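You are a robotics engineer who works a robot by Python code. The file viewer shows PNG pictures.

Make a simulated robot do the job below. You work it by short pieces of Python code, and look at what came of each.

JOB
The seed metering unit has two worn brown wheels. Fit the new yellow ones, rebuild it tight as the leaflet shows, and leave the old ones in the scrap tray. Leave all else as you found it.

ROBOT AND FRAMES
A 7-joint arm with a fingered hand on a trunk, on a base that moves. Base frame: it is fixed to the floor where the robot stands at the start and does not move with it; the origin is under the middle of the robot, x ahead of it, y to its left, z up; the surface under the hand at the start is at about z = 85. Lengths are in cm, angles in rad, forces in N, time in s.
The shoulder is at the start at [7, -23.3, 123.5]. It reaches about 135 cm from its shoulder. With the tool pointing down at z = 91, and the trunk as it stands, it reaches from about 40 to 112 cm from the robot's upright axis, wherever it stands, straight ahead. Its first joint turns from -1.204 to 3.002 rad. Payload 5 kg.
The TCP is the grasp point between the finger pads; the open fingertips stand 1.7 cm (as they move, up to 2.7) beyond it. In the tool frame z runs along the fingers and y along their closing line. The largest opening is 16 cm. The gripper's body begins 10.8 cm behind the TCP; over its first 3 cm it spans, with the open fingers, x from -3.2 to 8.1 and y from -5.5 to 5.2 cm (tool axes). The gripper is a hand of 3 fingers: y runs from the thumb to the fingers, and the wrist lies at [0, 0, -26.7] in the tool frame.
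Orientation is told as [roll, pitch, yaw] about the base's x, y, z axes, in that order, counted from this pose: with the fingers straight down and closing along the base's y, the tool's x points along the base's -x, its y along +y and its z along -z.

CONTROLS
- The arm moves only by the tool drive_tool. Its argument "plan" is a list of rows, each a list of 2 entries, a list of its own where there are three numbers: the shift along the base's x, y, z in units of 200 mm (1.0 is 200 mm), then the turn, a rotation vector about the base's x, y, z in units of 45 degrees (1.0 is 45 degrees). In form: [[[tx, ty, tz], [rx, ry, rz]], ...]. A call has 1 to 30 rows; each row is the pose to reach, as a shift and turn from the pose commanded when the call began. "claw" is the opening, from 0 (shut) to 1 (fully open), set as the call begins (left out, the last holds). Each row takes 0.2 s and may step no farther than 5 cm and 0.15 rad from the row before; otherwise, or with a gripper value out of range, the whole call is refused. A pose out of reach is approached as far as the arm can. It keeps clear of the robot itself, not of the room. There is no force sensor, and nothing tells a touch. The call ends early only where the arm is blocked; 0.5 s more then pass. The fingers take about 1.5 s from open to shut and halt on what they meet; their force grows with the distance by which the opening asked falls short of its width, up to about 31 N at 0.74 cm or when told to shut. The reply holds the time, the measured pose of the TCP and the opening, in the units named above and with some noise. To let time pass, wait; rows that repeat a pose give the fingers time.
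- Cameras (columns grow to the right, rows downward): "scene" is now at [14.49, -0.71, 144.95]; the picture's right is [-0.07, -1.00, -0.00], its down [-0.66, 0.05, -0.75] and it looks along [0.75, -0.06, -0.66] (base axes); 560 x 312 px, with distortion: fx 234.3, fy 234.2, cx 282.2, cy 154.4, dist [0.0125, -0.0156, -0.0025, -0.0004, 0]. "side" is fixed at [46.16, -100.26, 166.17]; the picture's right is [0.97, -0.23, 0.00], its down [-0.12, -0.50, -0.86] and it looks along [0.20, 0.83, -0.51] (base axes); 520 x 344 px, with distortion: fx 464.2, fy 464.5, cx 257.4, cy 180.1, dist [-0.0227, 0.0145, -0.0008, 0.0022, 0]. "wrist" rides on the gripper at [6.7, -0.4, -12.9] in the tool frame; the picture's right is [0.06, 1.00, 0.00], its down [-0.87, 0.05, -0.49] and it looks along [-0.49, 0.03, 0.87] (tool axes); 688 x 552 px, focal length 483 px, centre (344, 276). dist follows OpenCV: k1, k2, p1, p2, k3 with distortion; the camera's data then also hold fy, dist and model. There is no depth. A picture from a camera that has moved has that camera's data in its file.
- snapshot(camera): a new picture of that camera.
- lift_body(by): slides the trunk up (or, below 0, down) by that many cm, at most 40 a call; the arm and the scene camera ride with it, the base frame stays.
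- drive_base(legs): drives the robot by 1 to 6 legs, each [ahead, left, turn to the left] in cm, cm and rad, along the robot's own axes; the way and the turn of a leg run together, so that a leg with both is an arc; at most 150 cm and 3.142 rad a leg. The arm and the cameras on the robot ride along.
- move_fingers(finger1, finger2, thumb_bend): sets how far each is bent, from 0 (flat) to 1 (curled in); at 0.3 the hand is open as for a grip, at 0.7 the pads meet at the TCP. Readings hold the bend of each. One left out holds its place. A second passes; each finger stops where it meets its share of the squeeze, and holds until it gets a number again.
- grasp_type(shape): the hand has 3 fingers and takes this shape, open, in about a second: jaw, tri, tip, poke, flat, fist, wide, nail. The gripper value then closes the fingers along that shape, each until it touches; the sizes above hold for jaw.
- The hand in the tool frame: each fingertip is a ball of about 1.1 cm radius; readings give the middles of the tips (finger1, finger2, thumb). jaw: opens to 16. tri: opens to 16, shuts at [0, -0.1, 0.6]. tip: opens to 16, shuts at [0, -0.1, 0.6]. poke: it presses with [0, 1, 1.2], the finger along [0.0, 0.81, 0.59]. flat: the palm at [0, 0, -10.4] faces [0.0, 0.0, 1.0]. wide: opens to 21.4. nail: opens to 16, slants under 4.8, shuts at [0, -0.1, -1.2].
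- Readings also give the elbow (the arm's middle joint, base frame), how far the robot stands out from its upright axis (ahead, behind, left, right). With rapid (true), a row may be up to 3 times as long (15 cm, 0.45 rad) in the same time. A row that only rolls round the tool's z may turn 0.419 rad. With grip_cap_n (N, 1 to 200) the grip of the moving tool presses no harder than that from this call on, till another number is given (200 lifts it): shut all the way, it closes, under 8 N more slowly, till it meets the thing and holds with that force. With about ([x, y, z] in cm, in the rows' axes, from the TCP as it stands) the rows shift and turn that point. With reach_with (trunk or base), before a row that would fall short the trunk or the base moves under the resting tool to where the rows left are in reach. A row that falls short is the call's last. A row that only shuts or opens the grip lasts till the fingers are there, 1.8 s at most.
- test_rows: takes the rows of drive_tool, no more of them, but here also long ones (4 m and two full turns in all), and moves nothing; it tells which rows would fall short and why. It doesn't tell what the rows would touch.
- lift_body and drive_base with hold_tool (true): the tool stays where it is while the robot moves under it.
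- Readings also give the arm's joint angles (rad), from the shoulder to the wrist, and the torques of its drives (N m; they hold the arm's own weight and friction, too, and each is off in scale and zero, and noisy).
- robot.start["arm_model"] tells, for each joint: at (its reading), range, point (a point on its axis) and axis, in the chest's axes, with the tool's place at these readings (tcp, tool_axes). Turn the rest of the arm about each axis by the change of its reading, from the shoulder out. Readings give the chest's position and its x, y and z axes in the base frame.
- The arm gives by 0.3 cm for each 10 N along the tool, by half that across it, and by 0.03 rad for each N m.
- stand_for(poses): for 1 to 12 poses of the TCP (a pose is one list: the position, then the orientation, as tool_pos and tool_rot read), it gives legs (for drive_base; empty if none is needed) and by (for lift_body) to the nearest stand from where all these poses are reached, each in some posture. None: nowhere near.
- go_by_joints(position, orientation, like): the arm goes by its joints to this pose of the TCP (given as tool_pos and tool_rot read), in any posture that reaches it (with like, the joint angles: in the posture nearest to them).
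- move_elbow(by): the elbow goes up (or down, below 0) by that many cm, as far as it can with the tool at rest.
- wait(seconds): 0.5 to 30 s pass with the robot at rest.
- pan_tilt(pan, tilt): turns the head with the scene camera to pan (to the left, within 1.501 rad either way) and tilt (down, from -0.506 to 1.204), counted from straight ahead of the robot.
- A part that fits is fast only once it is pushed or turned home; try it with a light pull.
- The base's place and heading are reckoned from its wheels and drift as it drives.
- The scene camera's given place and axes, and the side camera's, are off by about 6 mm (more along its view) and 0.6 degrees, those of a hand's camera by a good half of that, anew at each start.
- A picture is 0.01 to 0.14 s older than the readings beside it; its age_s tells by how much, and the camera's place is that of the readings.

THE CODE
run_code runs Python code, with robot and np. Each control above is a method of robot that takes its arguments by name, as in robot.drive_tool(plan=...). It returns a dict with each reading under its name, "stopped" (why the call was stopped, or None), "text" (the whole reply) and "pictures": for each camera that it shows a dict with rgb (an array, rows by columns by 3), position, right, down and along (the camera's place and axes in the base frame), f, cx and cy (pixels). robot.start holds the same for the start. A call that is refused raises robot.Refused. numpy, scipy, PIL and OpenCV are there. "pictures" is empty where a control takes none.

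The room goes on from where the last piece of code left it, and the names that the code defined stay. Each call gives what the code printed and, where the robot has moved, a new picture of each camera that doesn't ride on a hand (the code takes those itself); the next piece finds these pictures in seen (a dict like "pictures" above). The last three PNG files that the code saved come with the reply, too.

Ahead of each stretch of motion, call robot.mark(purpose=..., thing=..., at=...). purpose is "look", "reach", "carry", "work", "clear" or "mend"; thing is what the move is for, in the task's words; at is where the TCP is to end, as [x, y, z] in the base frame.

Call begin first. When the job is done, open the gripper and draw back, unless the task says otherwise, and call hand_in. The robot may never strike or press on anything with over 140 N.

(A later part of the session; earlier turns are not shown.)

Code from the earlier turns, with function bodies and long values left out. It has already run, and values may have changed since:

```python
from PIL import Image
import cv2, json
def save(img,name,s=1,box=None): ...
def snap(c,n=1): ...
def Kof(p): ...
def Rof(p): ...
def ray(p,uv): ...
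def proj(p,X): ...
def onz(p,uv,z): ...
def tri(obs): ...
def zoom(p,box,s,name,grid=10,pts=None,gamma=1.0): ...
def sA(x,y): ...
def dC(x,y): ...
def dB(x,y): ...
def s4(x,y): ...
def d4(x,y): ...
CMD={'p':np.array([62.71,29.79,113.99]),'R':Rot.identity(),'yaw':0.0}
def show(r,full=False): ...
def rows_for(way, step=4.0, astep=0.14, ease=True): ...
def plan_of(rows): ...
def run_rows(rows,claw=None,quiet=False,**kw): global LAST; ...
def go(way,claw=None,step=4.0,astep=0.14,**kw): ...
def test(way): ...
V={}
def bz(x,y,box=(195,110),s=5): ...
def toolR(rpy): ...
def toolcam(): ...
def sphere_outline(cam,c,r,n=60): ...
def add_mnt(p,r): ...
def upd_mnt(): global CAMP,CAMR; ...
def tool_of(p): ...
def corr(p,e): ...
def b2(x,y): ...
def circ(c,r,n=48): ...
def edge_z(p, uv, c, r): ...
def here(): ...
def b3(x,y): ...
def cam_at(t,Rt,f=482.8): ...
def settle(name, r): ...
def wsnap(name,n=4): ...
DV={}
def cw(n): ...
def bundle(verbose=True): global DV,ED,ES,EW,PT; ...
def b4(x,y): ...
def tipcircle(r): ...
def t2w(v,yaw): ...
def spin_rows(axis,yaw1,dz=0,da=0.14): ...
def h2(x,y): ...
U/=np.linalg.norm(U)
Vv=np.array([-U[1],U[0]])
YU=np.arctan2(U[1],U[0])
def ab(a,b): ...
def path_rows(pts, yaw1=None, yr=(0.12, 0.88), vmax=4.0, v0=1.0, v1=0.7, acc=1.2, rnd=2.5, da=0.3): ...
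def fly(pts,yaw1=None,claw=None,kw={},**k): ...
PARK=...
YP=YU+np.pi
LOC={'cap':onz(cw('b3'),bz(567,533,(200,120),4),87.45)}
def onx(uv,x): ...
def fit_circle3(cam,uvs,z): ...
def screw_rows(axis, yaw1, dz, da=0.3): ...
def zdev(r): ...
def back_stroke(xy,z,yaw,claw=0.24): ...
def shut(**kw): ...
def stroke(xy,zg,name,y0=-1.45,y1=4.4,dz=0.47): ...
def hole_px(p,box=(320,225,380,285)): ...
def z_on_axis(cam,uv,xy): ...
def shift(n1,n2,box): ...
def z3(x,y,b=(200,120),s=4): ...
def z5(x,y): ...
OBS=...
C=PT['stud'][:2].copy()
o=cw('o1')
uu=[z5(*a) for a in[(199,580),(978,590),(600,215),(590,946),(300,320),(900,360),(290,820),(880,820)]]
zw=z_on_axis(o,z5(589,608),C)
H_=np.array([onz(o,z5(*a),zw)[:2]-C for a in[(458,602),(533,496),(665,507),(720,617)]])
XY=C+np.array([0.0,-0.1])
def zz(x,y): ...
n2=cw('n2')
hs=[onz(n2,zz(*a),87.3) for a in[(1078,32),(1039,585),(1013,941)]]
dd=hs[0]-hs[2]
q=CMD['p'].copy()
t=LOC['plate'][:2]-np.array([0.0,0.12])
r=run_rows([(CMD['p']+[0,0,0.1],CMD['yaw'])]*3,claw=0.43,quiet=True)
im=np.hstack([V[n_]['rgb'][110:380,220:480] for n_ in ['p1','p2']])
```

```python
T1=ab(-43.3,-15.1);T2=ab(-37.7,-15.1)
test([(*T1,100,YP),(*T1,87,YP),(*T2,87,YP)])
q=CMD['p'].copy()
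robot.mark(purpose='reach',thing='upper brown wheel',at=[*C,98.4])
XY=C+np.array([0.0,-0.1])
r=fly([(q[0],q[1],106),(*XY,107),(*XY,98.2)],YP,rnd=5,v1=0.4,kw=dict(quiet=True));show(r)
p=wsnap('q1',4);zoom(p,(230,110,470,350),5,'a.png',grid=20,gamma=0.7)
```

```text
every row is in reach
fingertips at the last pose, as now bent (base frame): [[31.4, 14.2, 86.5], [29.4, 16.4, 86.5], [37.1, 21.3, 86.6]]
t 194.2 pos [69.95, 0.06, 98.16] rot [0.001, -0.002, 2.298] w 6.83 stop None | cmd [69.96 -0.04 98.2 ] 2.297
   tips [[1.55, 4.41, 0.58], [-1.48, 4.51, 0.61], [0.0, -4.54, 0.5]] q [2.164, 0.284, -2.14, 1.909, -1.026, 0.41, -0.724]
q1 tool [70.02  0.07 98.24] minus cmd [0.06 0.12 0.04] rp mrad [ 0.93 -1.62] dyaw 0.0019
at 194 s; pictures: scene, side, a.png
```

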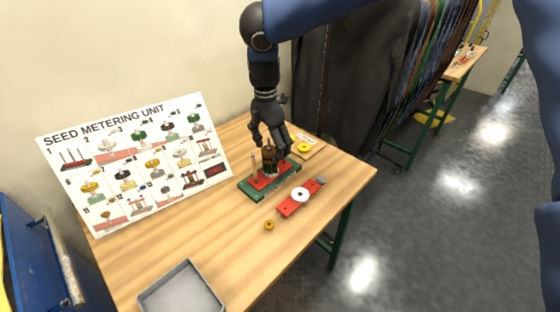

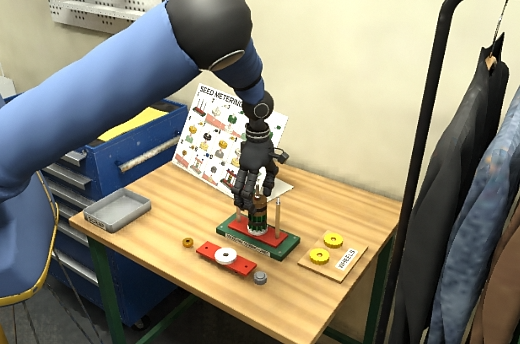

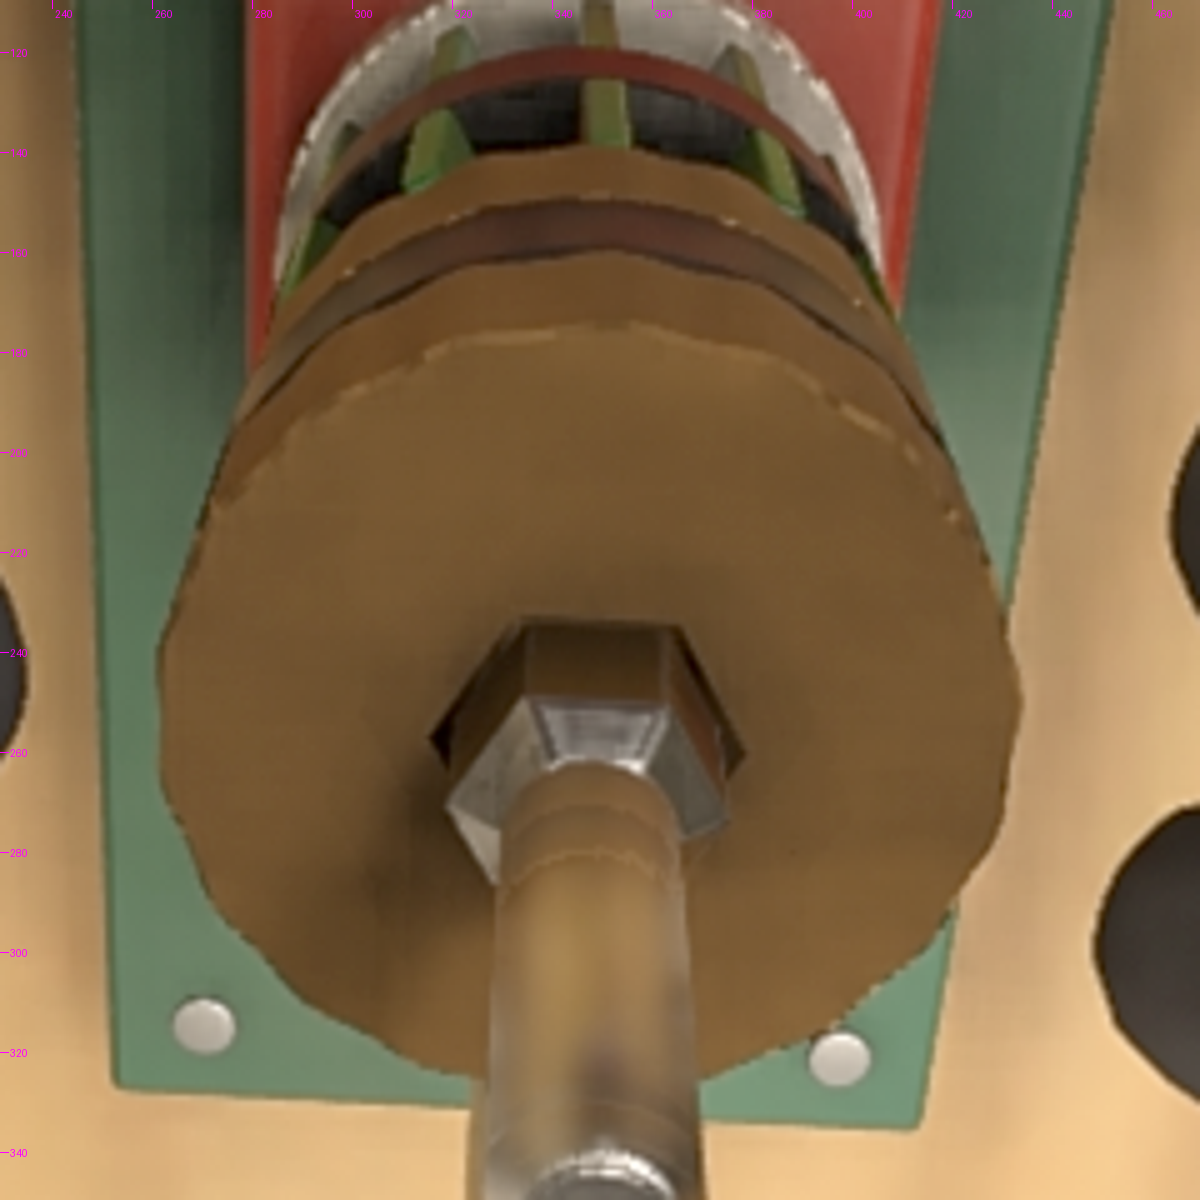

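```python
def z6(x,y): return bz(x,y,(230,110),5)
OBS+=[('q1','scrBL',z6(204,1025)),('q1','scrFL',z6(840,1058))]
o=cw('q1');zb=z_on_axis(o,z6(588,745),C);print('brown top',zb)
cc,rr=fit_circle3(o,[z6(*a) for a in[(158,680),(1022,700),(620,320),(300,1000),(925,950),(310,405),(900,440)]],zb);print(cc,rr)
for nm,a in[('brown2 top',(620,322)),('brown2 bottom',(610,252)),('black bottom',(610,198)),('brown1 bottom',(620,146))]: print(nm,edge_z(o,z6(*a),cc,rr))
zh=z_on_axis(o,z6(587,813),C);print('hex top',zh)
H_=np.array([onz(o,z6(*a),zh)[:2]-C for a in[(446,805),(524,697),(667,704),(729,822)]]);print(np.linalg.norm(H_,axis=1),np.degrees(np.arctan2(H_[:,1],H_[:,0])))
r=run_rows([(CMD['p']+[0,0,0.12],CMD['yaw'])]*4,claw=0.0,quiet=True,grip_cap_n=15);show(r,True);print(tipcircle(r))
p=wsnap('q2',2)
robot.mark(purpose='carry',thing='upper brown wheel',at=[*T1,87.1])
q=CMD['p'].copy()
r=run_rows([(q+[0,0,z],CMD['yaw']) for z in(0.3,0.8,1.5,2.3,3.2)],quiet=True);show(r,True);print(tipcircle(r))
p=wsnap('q3',2)
im=np.hstack([V[n_]['rgb'][110:380,220:480] for n_ in ['q2','q3']])
zoom(im,(0,0,520,270),2.9,'a.png',grid=20,gamma=0.8)
zoom(snap('side',6),(225,160,295,230),14,'b.png',grid=5,gamma=0.8)
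```

```text
brown top 98.15040285027062
[69.99  0.05] 2.5847652539322064
brown2 top 98.17922179527865
brown2 bottom 96.84346035335477
black bottom 95.62897453181837
brown1 bottom 94.25225616090611
hex top 98.98695929216515
[0.83 0.82 0.8  0.78] [  41.7   -17.5   -75.71 -139.06]
t 195.5 pos [70.03, -0.0, 98.32] rot [0.001, -0.002, 2.298] w 4.59 stop None | cmd [69.96 -0.04 98.32] 2.297
   tips [[1.54, 3.22, 0.6], [-1.47, 3.06, 0.64], [0.01, -3.64, 0.48]] q [2.166, 0.284, -2.138, 1.909, -1.028, 0.412, -0.724]
   tq [48.59, 4.25, 13.36, -8.75, 0.28, -0.11, -0.82] chest [0.58, -0.26, 123.44] elbow [53.76, -36.37, 152.39]
(array([ 0.21, -0.08]), np.float64(3.5622458331706706))
q2 tool [70.01  0.04 98.43] minus cmd [0.05 0.09 0.11] rp mrad [ 1.06 -2.68] dyaw 0.0018
t 197.0 pos [69.93, -0.06, 101.53] rot [0.001, -0.002, 2.298] w 4.41 stop None | cmd [ 69.96  -0.04 101.52] 2.297
   tips [[1.48, 3.11, 0.59], [-1.54, 3.18, 0.57], [0.03, -3.36, 0.49]] q [2.201, 0.293, -2.119, 1.902, -1.054, 0.456, -0.737]
   tq [47.3, 2.65, 14.61, -10.03, -0.08, 0.0, -1.1] chest [0.57, -0.27, 123.44] elbow [52.37, -36.5, 154.11]
(array([-0.1 ,  0.07]), np.float64(3.4294330530993555))
q3 tool [ 69.96  -0.01 101.56] minus cmd [0.   0.04 0.04] rp mrad [ 0.63 -2.56] dyaw 0.0024
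at 197 s; pictures: scene, side, a.png, b.png
```

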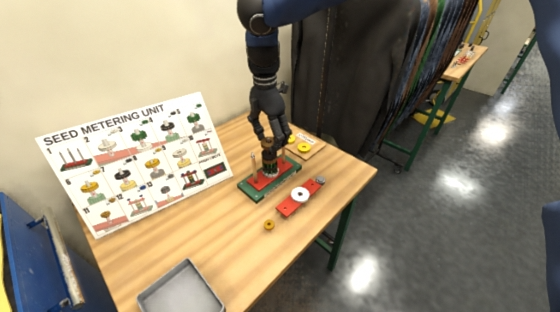

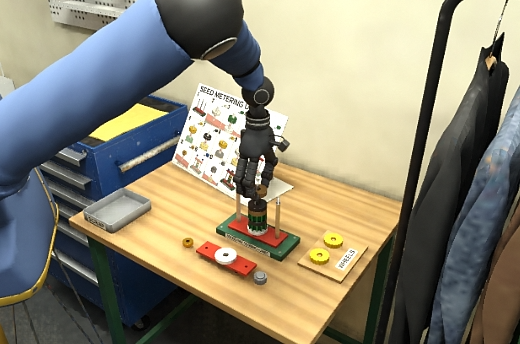

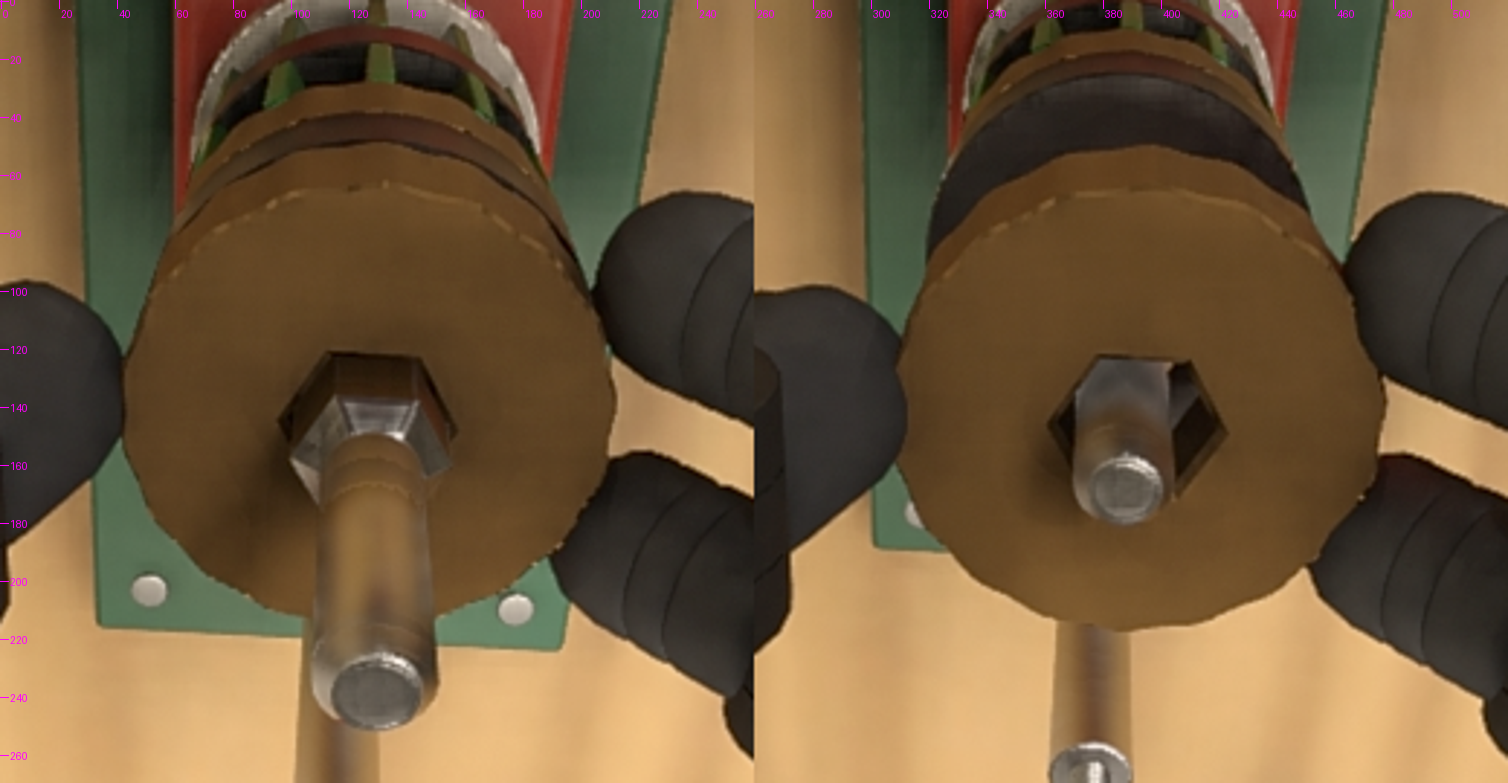

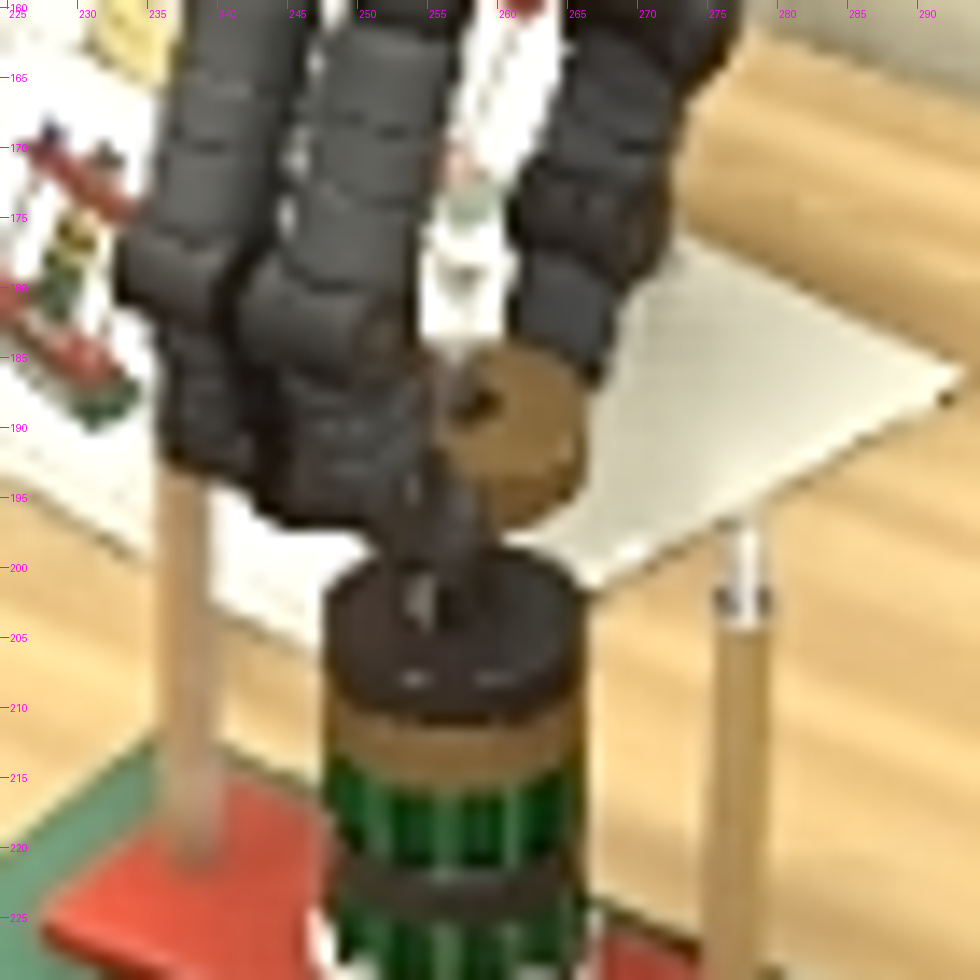

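```python
q=CMD['p'].copy()
r=fly([(q[0],q[1],107),(*ab(-16,-6),106),(*T1,97),(*T1,92)],YP,rnd=4,v1=0.8,kw=dict(quiet=True));show(r,True)
p=wsnap('r1',3)
box=np.array([[*ab(a,b),88.3] for a in(-46.7,-34.3) for b in np.linspace(-23,-7.3,12)]+[[*ab(a,b),88.3] for b in(-23,-7.3) for a in np.linspace(-46.7,-34.3,12)])
zoom(p,(0,0,688,552),2,'a.png',grid=50,gamma=0.8,pts=proj(cw('r1'),box))
```

```text
t 200.6 pos [30.1, 22.55, 92.05] rot [0.002, -0.002, 2.298] w 4.4 stop None | cmd [29.93 22.42 92.  ] 2.297
   tips [[1.48, 3.11, 0.59], [-1.54, 3.18, 0.57], [-0.01, -3.26, 0.41]] q [2.131, -0.257, -1.768, 2.281, -0.963, 0.195, 0.244]
   tq [34.73, 14.19, 11.1, -8.15, -0.29, -0.17, -0.9] chest [0.44, -0.05, 123.55] elbow [52.65, -5.41, 151.17]
r1 tool [30.04 22.55 92.14] minus cmd [0.11 0.13 0.14] rp mrad [ 2.16 -1.96] dyaw 0.0021
at 201 s; pictures: scene, side, a.png
```

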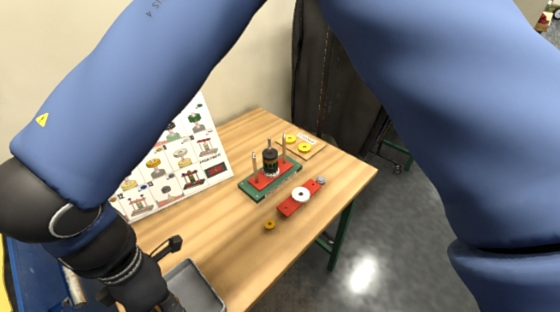

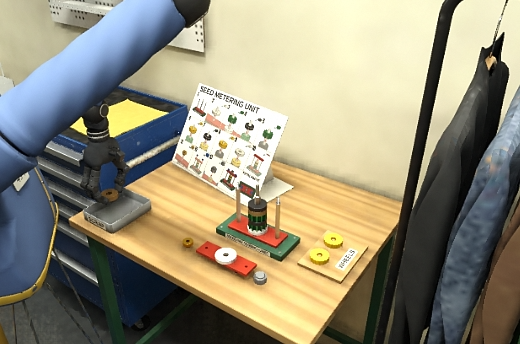

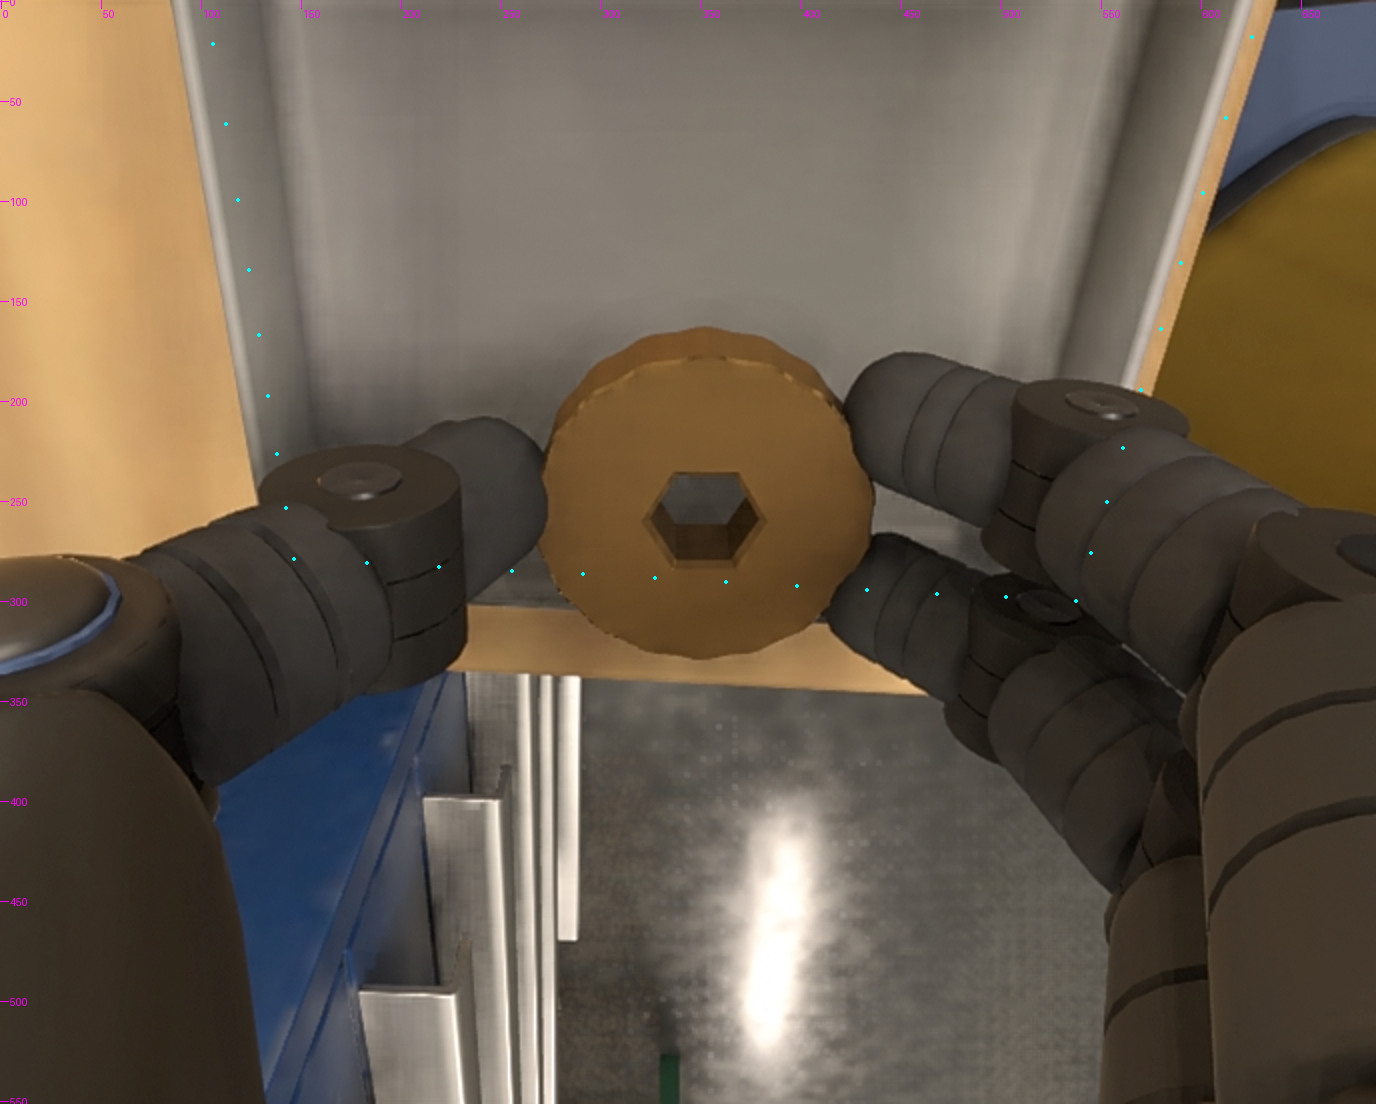

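```python
T1=ab(-43.4,-14.85);T2=ab(-37.9,-14.85)
r=fly([(*T1,90.5),(*T1,86.95)],YP,v1=0.3,kw=dict(quiet=True));show(r,True);print(zdev(r))
robot.mark(purpose='clear',thing='upper brown wheel',at=[*T1,93])
r=run_rows([(CMD['p']+[0,0,0.1],CMD['yaw'])]*3,claw=0.37,quiet=True);print(zdev(r),r['width'])
p=wsnap('r2',2);save(p['rgb'],'w.png',1.5)
```

```text
t 201.7 pos [30.1, 22.7, 87.2] rot [0.002, -0.002, 2.298] w 4.41 stop None | cmd [30.05 22.66 86.95] 2.297
   tips [[1.48, 3.11, 0.59], [-1.54, 3.18, 0.57], [-0.01, -3.26, 0.41]] q [2.07, -0.305, -1.848, 2.262, -0.944, 0.11, 0.236]
   tq [30.55, 13.71, 9.07, -4.38, -0.17, -0.25, -0.93] chest [0.43, -0.04, 123.52] elbow [53.41, -2.68, 147.72]
0.2965226971308965
0.18688685726435494 6.05
r2 tool [30.1  22.81 87.24] minus cmd [0.06 0.14 0.19] rp mrad [ 2.46 -1.94] dyaw 0.0013
at 203 s; pictures: scene, side, w.png
```

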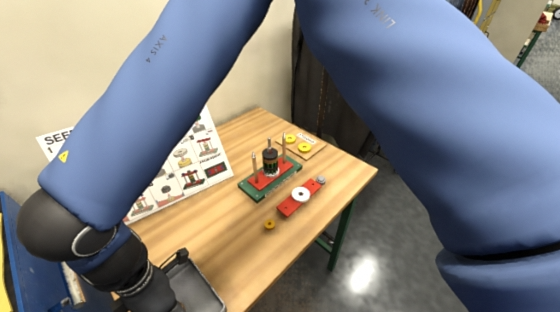

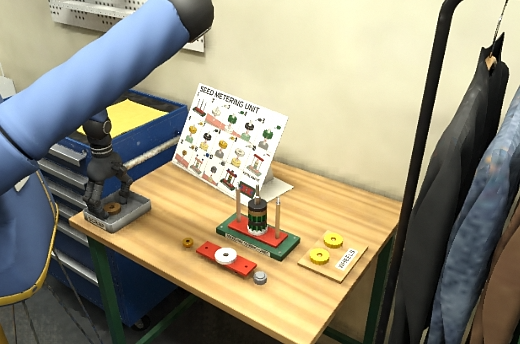

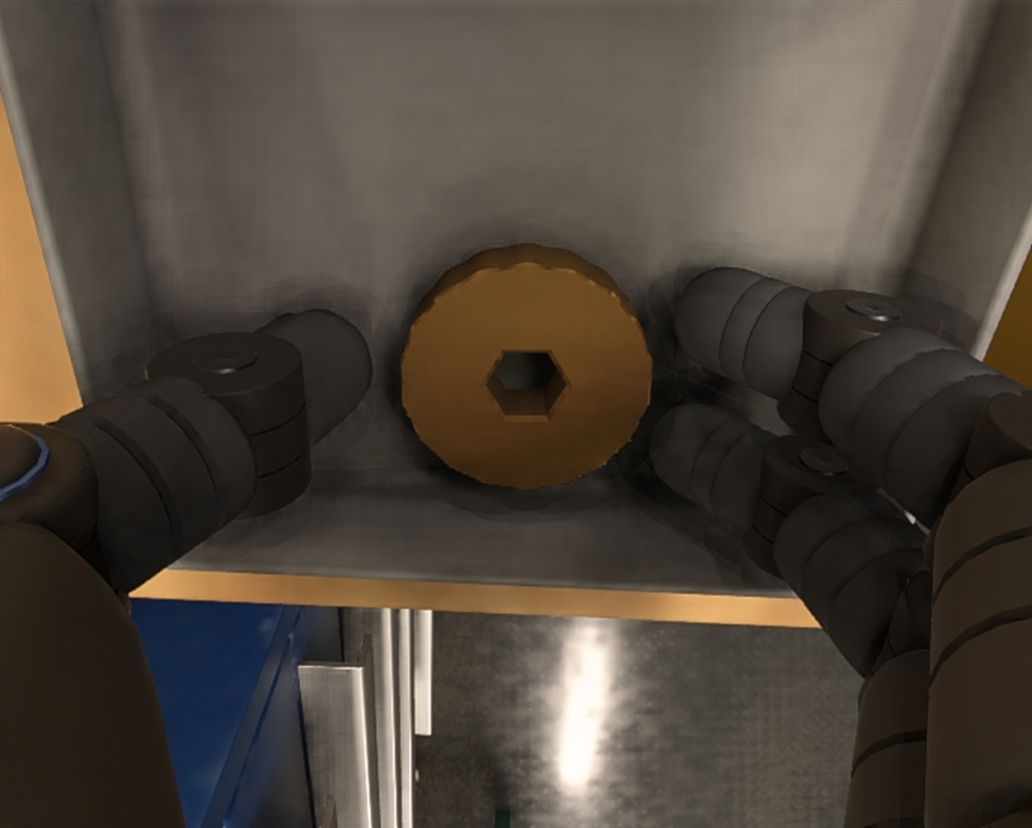

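```python
q=CMD['p'].copy();XY=C+np.array([0.0,-0.08])
robot.mark(purpose='reach',thing='black spacer',at=[*C,97.05])
r=fly([(q[0],q[1],96),(*ab(-16,-6),106.5),(*XY,107),(*XY,96.97)],YP,rnd=4,v1=0.4,kw=dict(quiet=True));show(r)
p=wsnap('s1',2)
o=cw('s1')
r=run_rows([(CMD['p'].copy(),CMD['yaw'])]*5,claw=0.0,quiet=True,grip_cap_n=15);show(r,True);print(tipcircle(r))
p=wsnap('s2',2)
robot.mark(purpose='carry',thing='black spacer',at=[*PARK['plate'],89.6])
q=CMD['p'].copy()
r=run_rows([(q+[0,0,z],CMD['yaw']) for z in(0.3,0.8,1.5,2.4,3.4,4.4)],quiet=True);show(r,True);print(tipcircle(r))
p=wsnap('s3',2)
im=np.hstack([V[n_]['rgb'][110:380,220:480] for n_ in ['s2','s3']])
zoom(im,(0,0,520,270),2.9,'a.png',grid=20,gamma=0.6)
zoom(snap('side',6),(225,160,295,230),14,'b.png',grid=5,gamma=0.8)
```

```text
t 207.0 pos [69.84, -0.01, 97.04] rot [0.001, -0.002, 2.298] w 5.85 stop None | cmd [69.96 -0.02 96.97] 2.297
   tips [[1.55, 3.92, 0.58], [-1.49, 4.03, 0.75], [-0.06, -4.18, 0.55]] q [2.149, 0.284, -2.142, 1.911, -1.025, 0.393, -0.723]
s1 tool [69.89  0.08 97.15] minus cmd [-0.07  0.1   0.18] rp mrad [ 1.37 -2.05] dyaw 0.0014
t 209.0 pos [69.89, 0.01, 96.99] rot [0.001, -0.002, 2.298] w 4.29 stop None | cmd [69.96 -0.02 96.97] 2.297
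   tips [[1.53, 3.12, 0.59], [-1.48, 3.12, 0.62], [-0.06, -3.46, 0.45]] q [2.149, 0.284, -2.142, 1.911, -1.025, 0.393, -0.723]
   tq [48.4, 5.08, 14.14, -7.6, -0.69, 0.46, -0.95] chest [0.6, -0.21, 123.5] elbow [53.95, -36.15, 151.83]
(array([0.02, 0.  ]), np.float64(3.4626087952819877))
s2 tool [69.93  0.1  97.11] minus cmd [-0.03  0.12  0.14] rp mrad [ 1.08 -1.93] dyaw 0.0015
t 210.5 pos [69.99, 0.14, 101.47] rot [-0.004, 0.0, 2.298] w 4.29 stop None | cmd [ 69.96  -0.02 101.37] 2.297
   tips [[1.53, 3.12, 0.59], [-1.48, 3.12, 0.62], [-0.06, -3.46, 0.45]] q [2.204, 0.29, -2.122, 1.902, -1.047, 0.457, -0.733]
   tq [47.97, 2.76, 14.81, -10.24, -0.23, -0.13, -0.84] chest [0.54, -0.23, 123.34] elbow [52.09, -36.39, 154.2]
(array([0.02, 0.  ]), np.float64(3.4626087952819877))
s3 tool [ 69.98   0.21 101.5 ] minus cmd [0.02 0.24 0.13] rp mrad [-2.23 -0.22] dyaw 0.0025
at 211 s; pictures: scene, side, a.png, b.png
```

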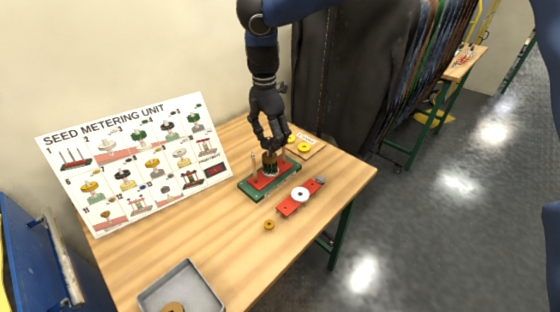

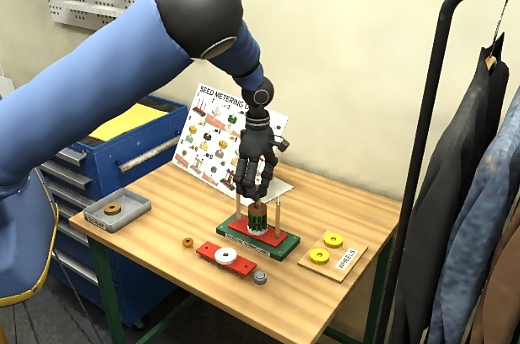

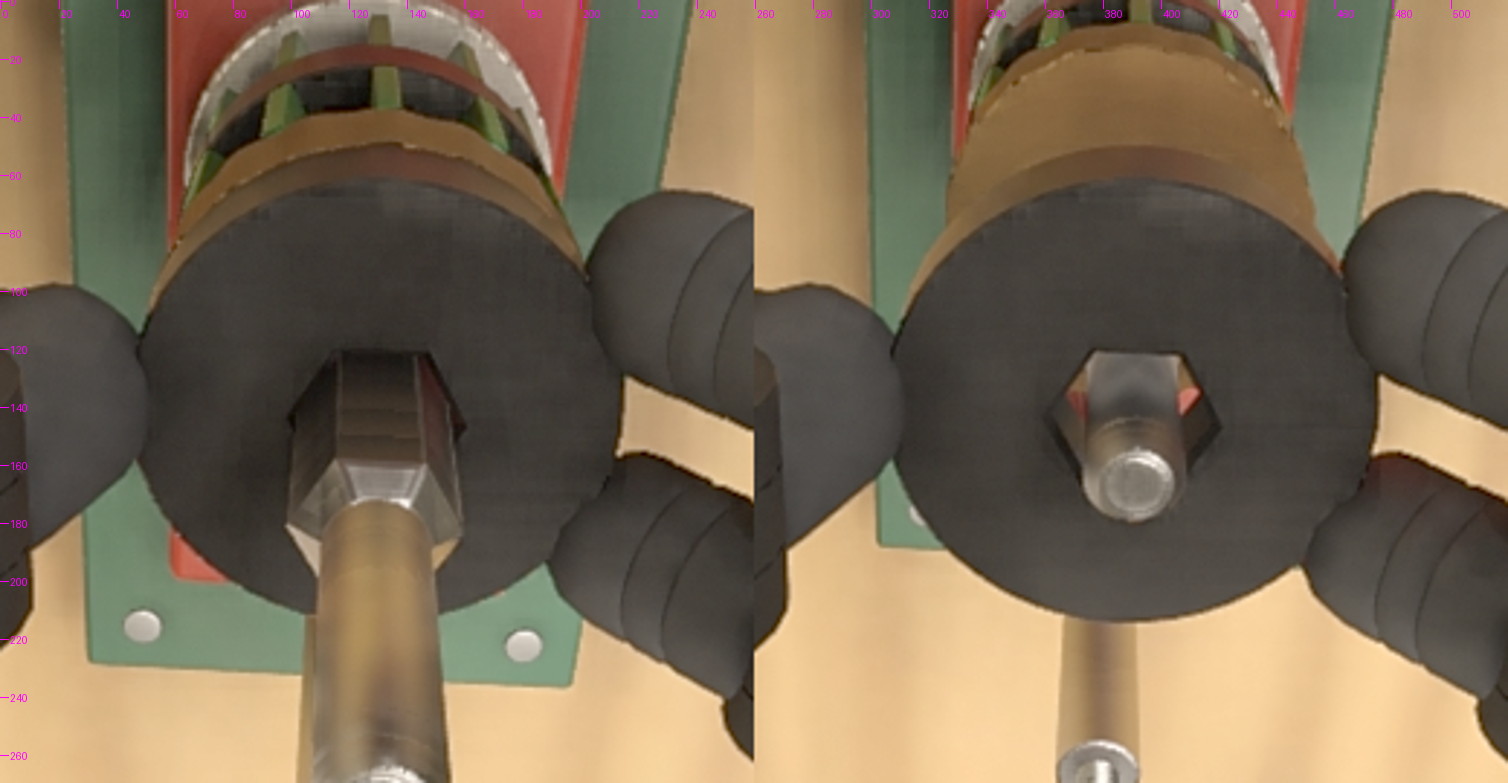

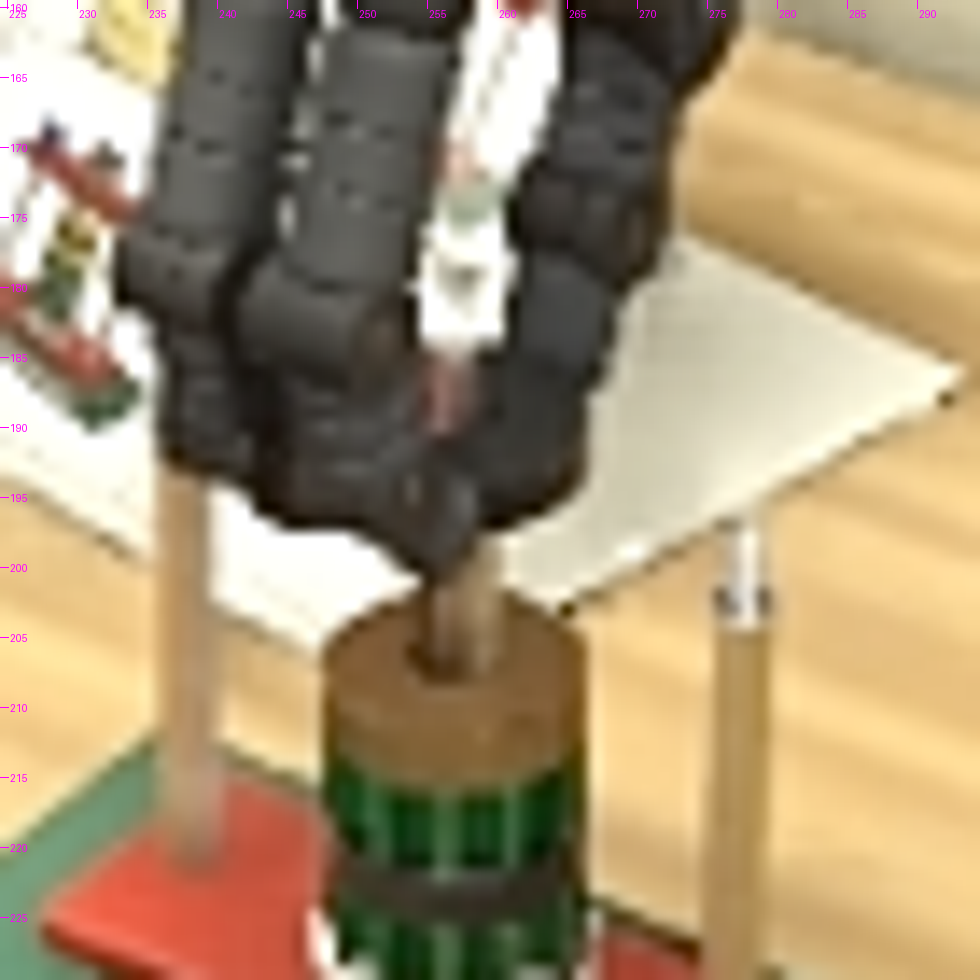

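```python
LOC['white']=onz(cw('p2'),(220+1128/2.9-260-.5,110+428/2.9-.5),88.2);print(LOC['white'])
q=CMD['p'].copy();t=LOC['white'][:2]-np.array([0.0,0.05])
r=fly([(q[0],q[1],107),(*t,105),(*t,89.42)],YP,v1=0.3,rnd=2.5,kw=dict(quiet=True));show(r,True);print(zdev(r))
p=wsnap('t1',2)
robot.mark(purpose='clear',thing='black spacer',at=[*t,94])
r=run_rows([(CMD['p']+[0,0,0.1],CMD['yaw'])]*3,claw=0.39,quiet=True);print(zdev(r),r['width'])
p=wsnap('t2',2)
q=CMD['p'].copy()
robot.mark(purpose='reach',thing='lower brown wheel',at=[*C,95.85])
r=fly([(q[0],q[1],106),(*XY,107),(*XY,95.75)],YP,rnd=5,v1=0.4,kw=dict(quiet=True));show(r)
p=wsnap('t3',2)
im=np.hstack([V[n_]['rgb'][110:380,220:480] for n_ in ['t2','t3']])
zoom(im,(0,0,520,270),2.9,'a.png',grid=20,gamma=0.6)
```

```text
[59.26 -8.91 88.2 ]
t 213.1 pos [59.3, -8.93, 89.79] rot [-0.002, 0.0, 2.298] w 4.31 stop None | cmd [59.26 -8.96 89.42] 2.297
   tips [[1.53, 3.12, 0.59], [-1.48, 3.12, 0.62], [-0.06, -3.46, 0.45]] q [2.108, 0.447, -2.201, 2.211, -0.995, 0.173, -0.637]
   tq [39.56, -2.27, 10.4, -5.28, 0.3, -0.03, -0.94] chest [0.5, -0.43, 123.48] elbow [52.83, -44.71, 148.13]
0.3905117206761446
t1 tool [59.27 -8.89 89.81] minus cmd [0.01 0.07 0.39] rp mrad [-0.18 -0.77] dyaw 0.0031
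0.11011522448340827 6.24
t2 tool [59.31 -8.9  89.63] minus cmd [0.04 0.07 0.11] rp mrad [-0.87 -0.75] dyaw 0.0023
t 217.2 pos [70.01, 0.08, 95.67] rot [-0.002, 0.0, 2.298] w 6.24 stop None | cmd [69.96 -0.02 95.75] 2.297
   tips [[1.45, 4.13, 0.63], [-1.5, 4.21, 0.57], [0.03, -4.32, 0.56]] q [2.133, 0.278, -2.154, 1.911, -1.011, 0.374, -0.717]
t3 tool [69.98  0.13 95.69] minus cmd [ 0.02  0.16 -0.06] rp mrad [-0.31 -0.99] dyaw 0.0023
at 217 s; pictures: scene, side, a.png
```

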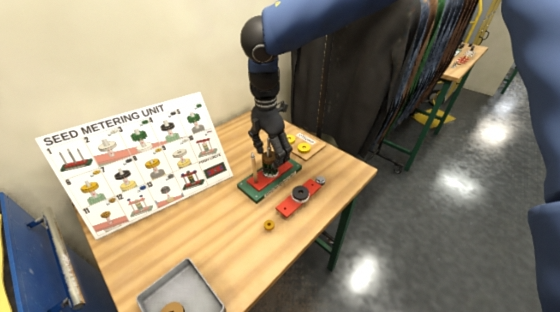

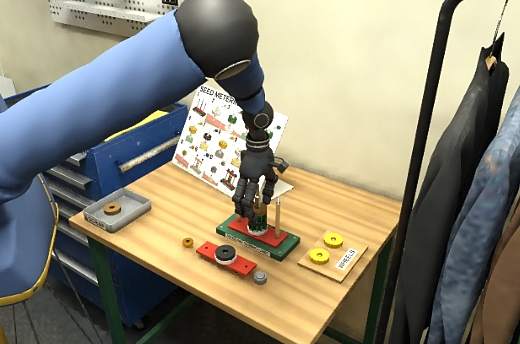

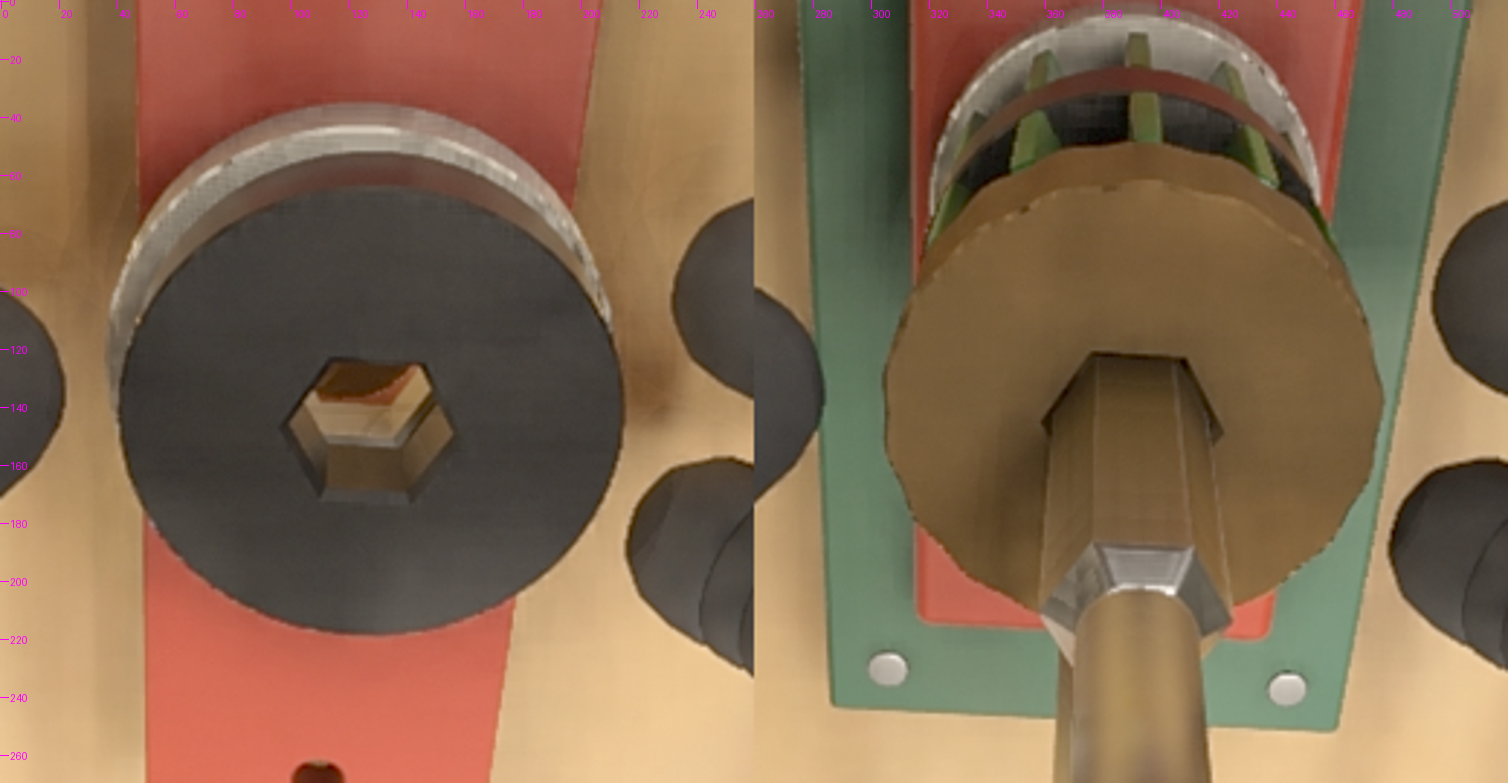

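```python
LOC['black']=onz(cw('t2'),(220+368/2.9-.5,110+428/2.9-.5),89.4);print(LOC['black'])
w1=onz(cw('r2'),(529/1.5-.5,385/1.5-.5),86.7);print('wheel1',(w1[:2]-C)@U,(w1[:2]-C)@Vv)
r=run_rows([(CMD['p']+[0,0,0.12],CMD['yaw'])]*5,claw=0.0,quiet=True,grip_cap_n=15);show(r,True);print(tipcircle(r))
p=wsnap('t4',2)
assert 3.3<tipcircle(r)[1]<3.7
T2=ab(-38.15,-14.85)
robot.mark(purpose='carry',thing='lower brown wheel',at=[*T2,87.1])
q=CMD['p'].copy()
r=fly([(q[0],q[1],107),(*ab(-16,-6),106),(*T2,97),(*T2,91.5)],YP,rnd=2.2,v0=0.3,acc=0.4,v1=0.8,kw=dict(quiet=True));show(r,True)
p=wsnap('t5',3);save(p['rgb'],'w.png',1.5)
zoom(snap('side',6),(225,160,295,240),12,'b.png',grid=5,gamma=0.8)
```

```text
[59.26 -8.87 89.4 ]
wheel1 -43.63852331001484 -14.924914058908353
t 218.6 pos [69.98, 0.13, 95.8] rot [-0.002, 0.0, 2.298] w 4.36 stop None | cmd [69.96 -0.02 95.87] 2.297
   tips [[1.51, 3.17, 0.57], [-1.53, 3.2, 0.64], [0.05, -3.22, 0.48]] q [2.135, 0.278, -2.154, 1.909, -1.011, 0.375, -0.719]
   tq [49.21, 2.88, 14.51, -9.23, -0.54, 0.35, -1.08] chest [0.52, -0.26, 123.55] elbow [54.71, -35.59, 150.81]
(array([-0.04,  0.16]), np.float64(3.3835088500712236))
t4 tool [70.01  0.21 95.91] minus cmd [0.05 0.23 0.04] rp mrad [-0.53 -1.47] dyaw 0.0022
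t 223.4 pos [33.47, 18.91, 91.47] rot [0.004, -0.003, 2.298] w 4.31 stop None | cmd [33.53 18.73 91.5 ] 2.297
   tips [[1.5, 3.19, 0.69], [-1.53, 3.2, 0.64], [0.05, -3.22, 0.48]] q [2.117, -0.175, -1.827, 2.313, -0.955, 0.173, 0.171]
   tq [36.43, 13.08, 12.56, -4.56, -0.27, -0.14, -0.88] chest [0.53, 0.01, 123.47] elbow [54.16, -9.97, 151.37]
t5 tool [33.42 18.98 91.54] minus cmd [-0.12  0.25  0.04] rp mrad [ 3.61 -2.61] dyaw 0.002
at 223 s; pictures: scene, side, w.png, b.png
```

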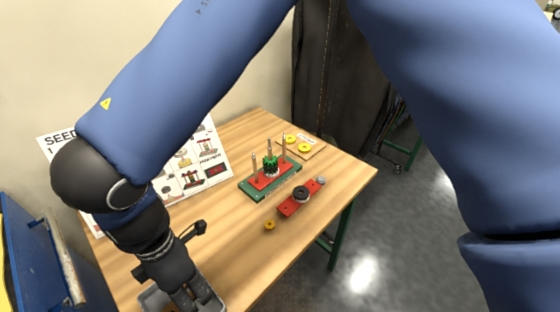

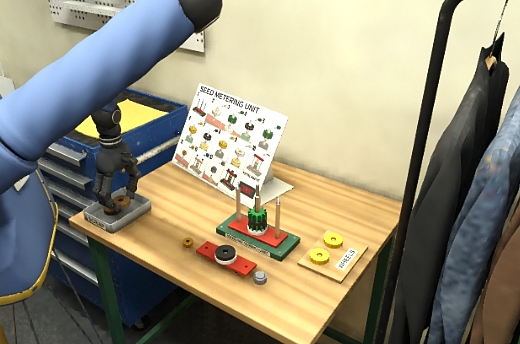

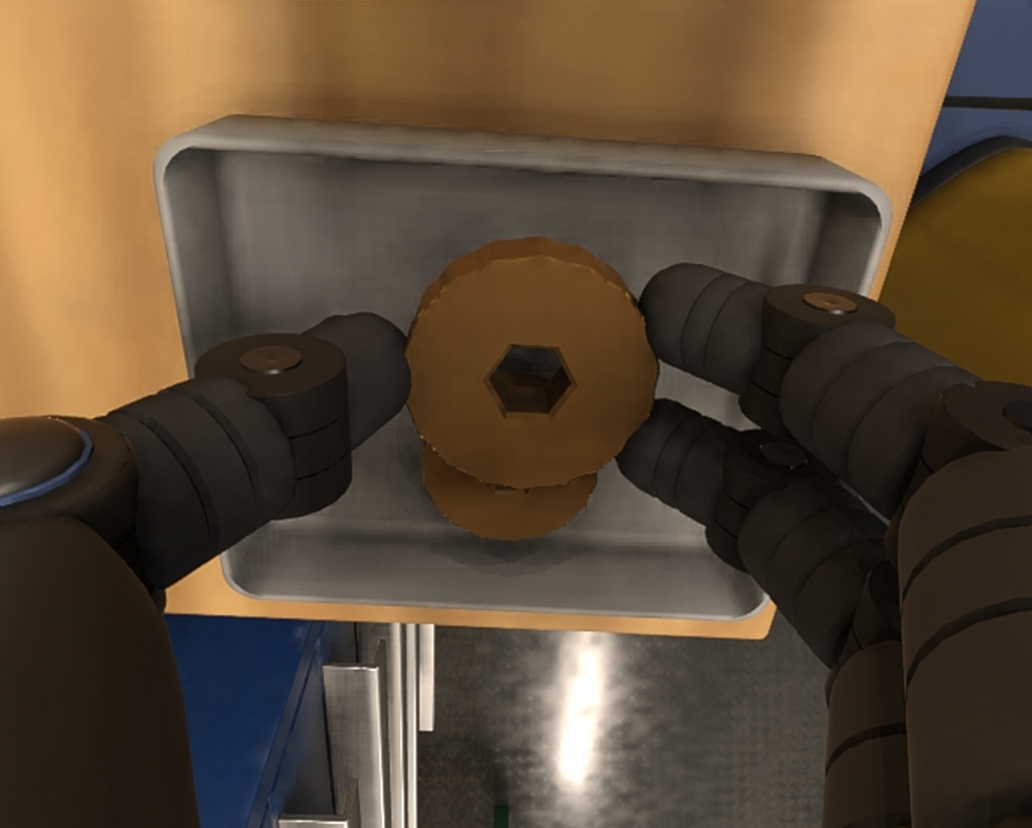

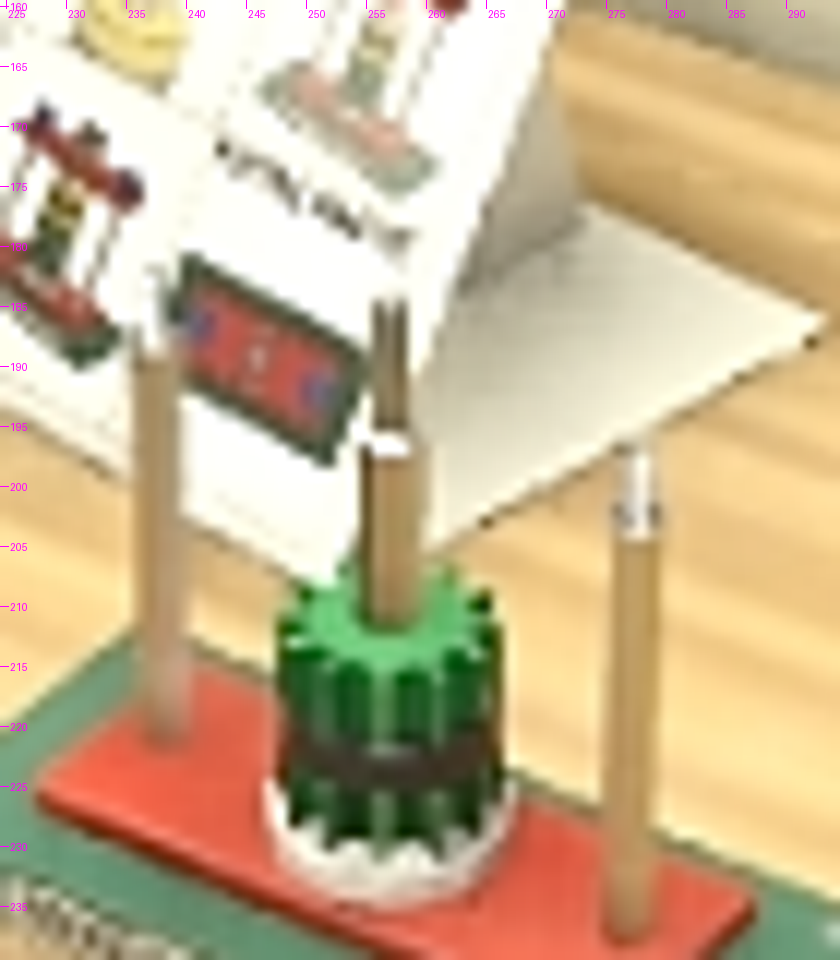

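```python
x=onz(cw('t5'),(520/1.5,166/1.5),88.3);an=(x[:2]-C)@U;print('near rim inner a',an)
assert an>-35.3
r=fly([(*T2,87.0)],YP,v1=0.3,kw=dict(quiet=True));show(r,True);print(zdev(r))
robot.mark(purpose='clear',thing='lower brown wheel',at=[*T2,93])
r=run_rows([(CMD['p']+[0,0,0.1],CMD['yaw'])]*3,claw=0.38,quiet=True);print(zdev(r),r['width'])
p=wsnap('t6',2);save(p['rgb'],'w.png',1.2)
def ortho(name,c,z,half=3.2,n=520,ang=0.0,gamma=1.0):
    # top view of the plane z round c; x to the right, y up
    g=np.linspace(-half,half,n);X,Y=np.meshgrid(g,-g);ca,sa=np.cos(ang),np.sin(ang)
    P_=np.c_[c[0]+ca*X.ravel()-sa*Y.ravel(),c[1]+sa*X.ravel()+ca*Y.ravel(),np.full(n*n,z)]
    cam=cw(name);Yc=(P_-cam['position'])@Rof(cam).T;uv=(Yc[:,:2]/Yc[:,2:]*cam['f']+[cam['cx'],cam['cy']]).astype(np.float32).reshape(n,n,2)
    im=cv2.remap(V[name]['rgb'],uv[...,0],uv[...,1],cv2.INTER_CUBIC)
    return (255*(im/255.)**gamma).astype(np.uint8)
Y1=onz(cw('k1'),h2(61,244),87.3);Y2=onz(cw('k1'),h2(119,480),87.3);print(Y1,Y2,onz(cw('a1'),(320.3,377.3),87.3),onz(cw('a8'),(678,186),87.3))
Image.fromarray(np.hstack([ortho('k1',Y1,87.3),ortho('k1',Y2,87.3),ortho('a1',Y2,87.3)])).save('a.png')
```

```text
near rim inner a -34.785703299907226
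t 224.4 pos [33.48, 18.94, 87.16] rot [0.004, -0.001, 2.298] w 4.3 stop None | cmd [33.53 18.73 87.  ] 2.297
   tips [[1.51, 3.16, 0.57], [-1.5, 3.15, 0.59], [0.05, -3.22, 0.48]] q [2.054, -0.209, -1.894, 2.297, -0.951, 0.093, 0.159]
   tq [34.89, 11.75, 11.72, -5.15, -0.27, 0.1, -0.71] chest [0.5, 0.0, 123.48] elbow [55.58, -8.09, 147.88]
0.2909014369222973
0.1520957356451902 6.3
t6 tool [33.56 18.97 87.25] minus cmd [0.02 0.24 0.15] rp mrad [ 3.36 -2.48] dyaw 0.0027
[ 83.33 -13.47  87.3 ] [89.27 -8.21 87.3 ] [89.22 -8.19 87.3 ] [89.29 -8.2  87.3 ]
at 225 s; pictures: scene, side, w.png, a.png
```

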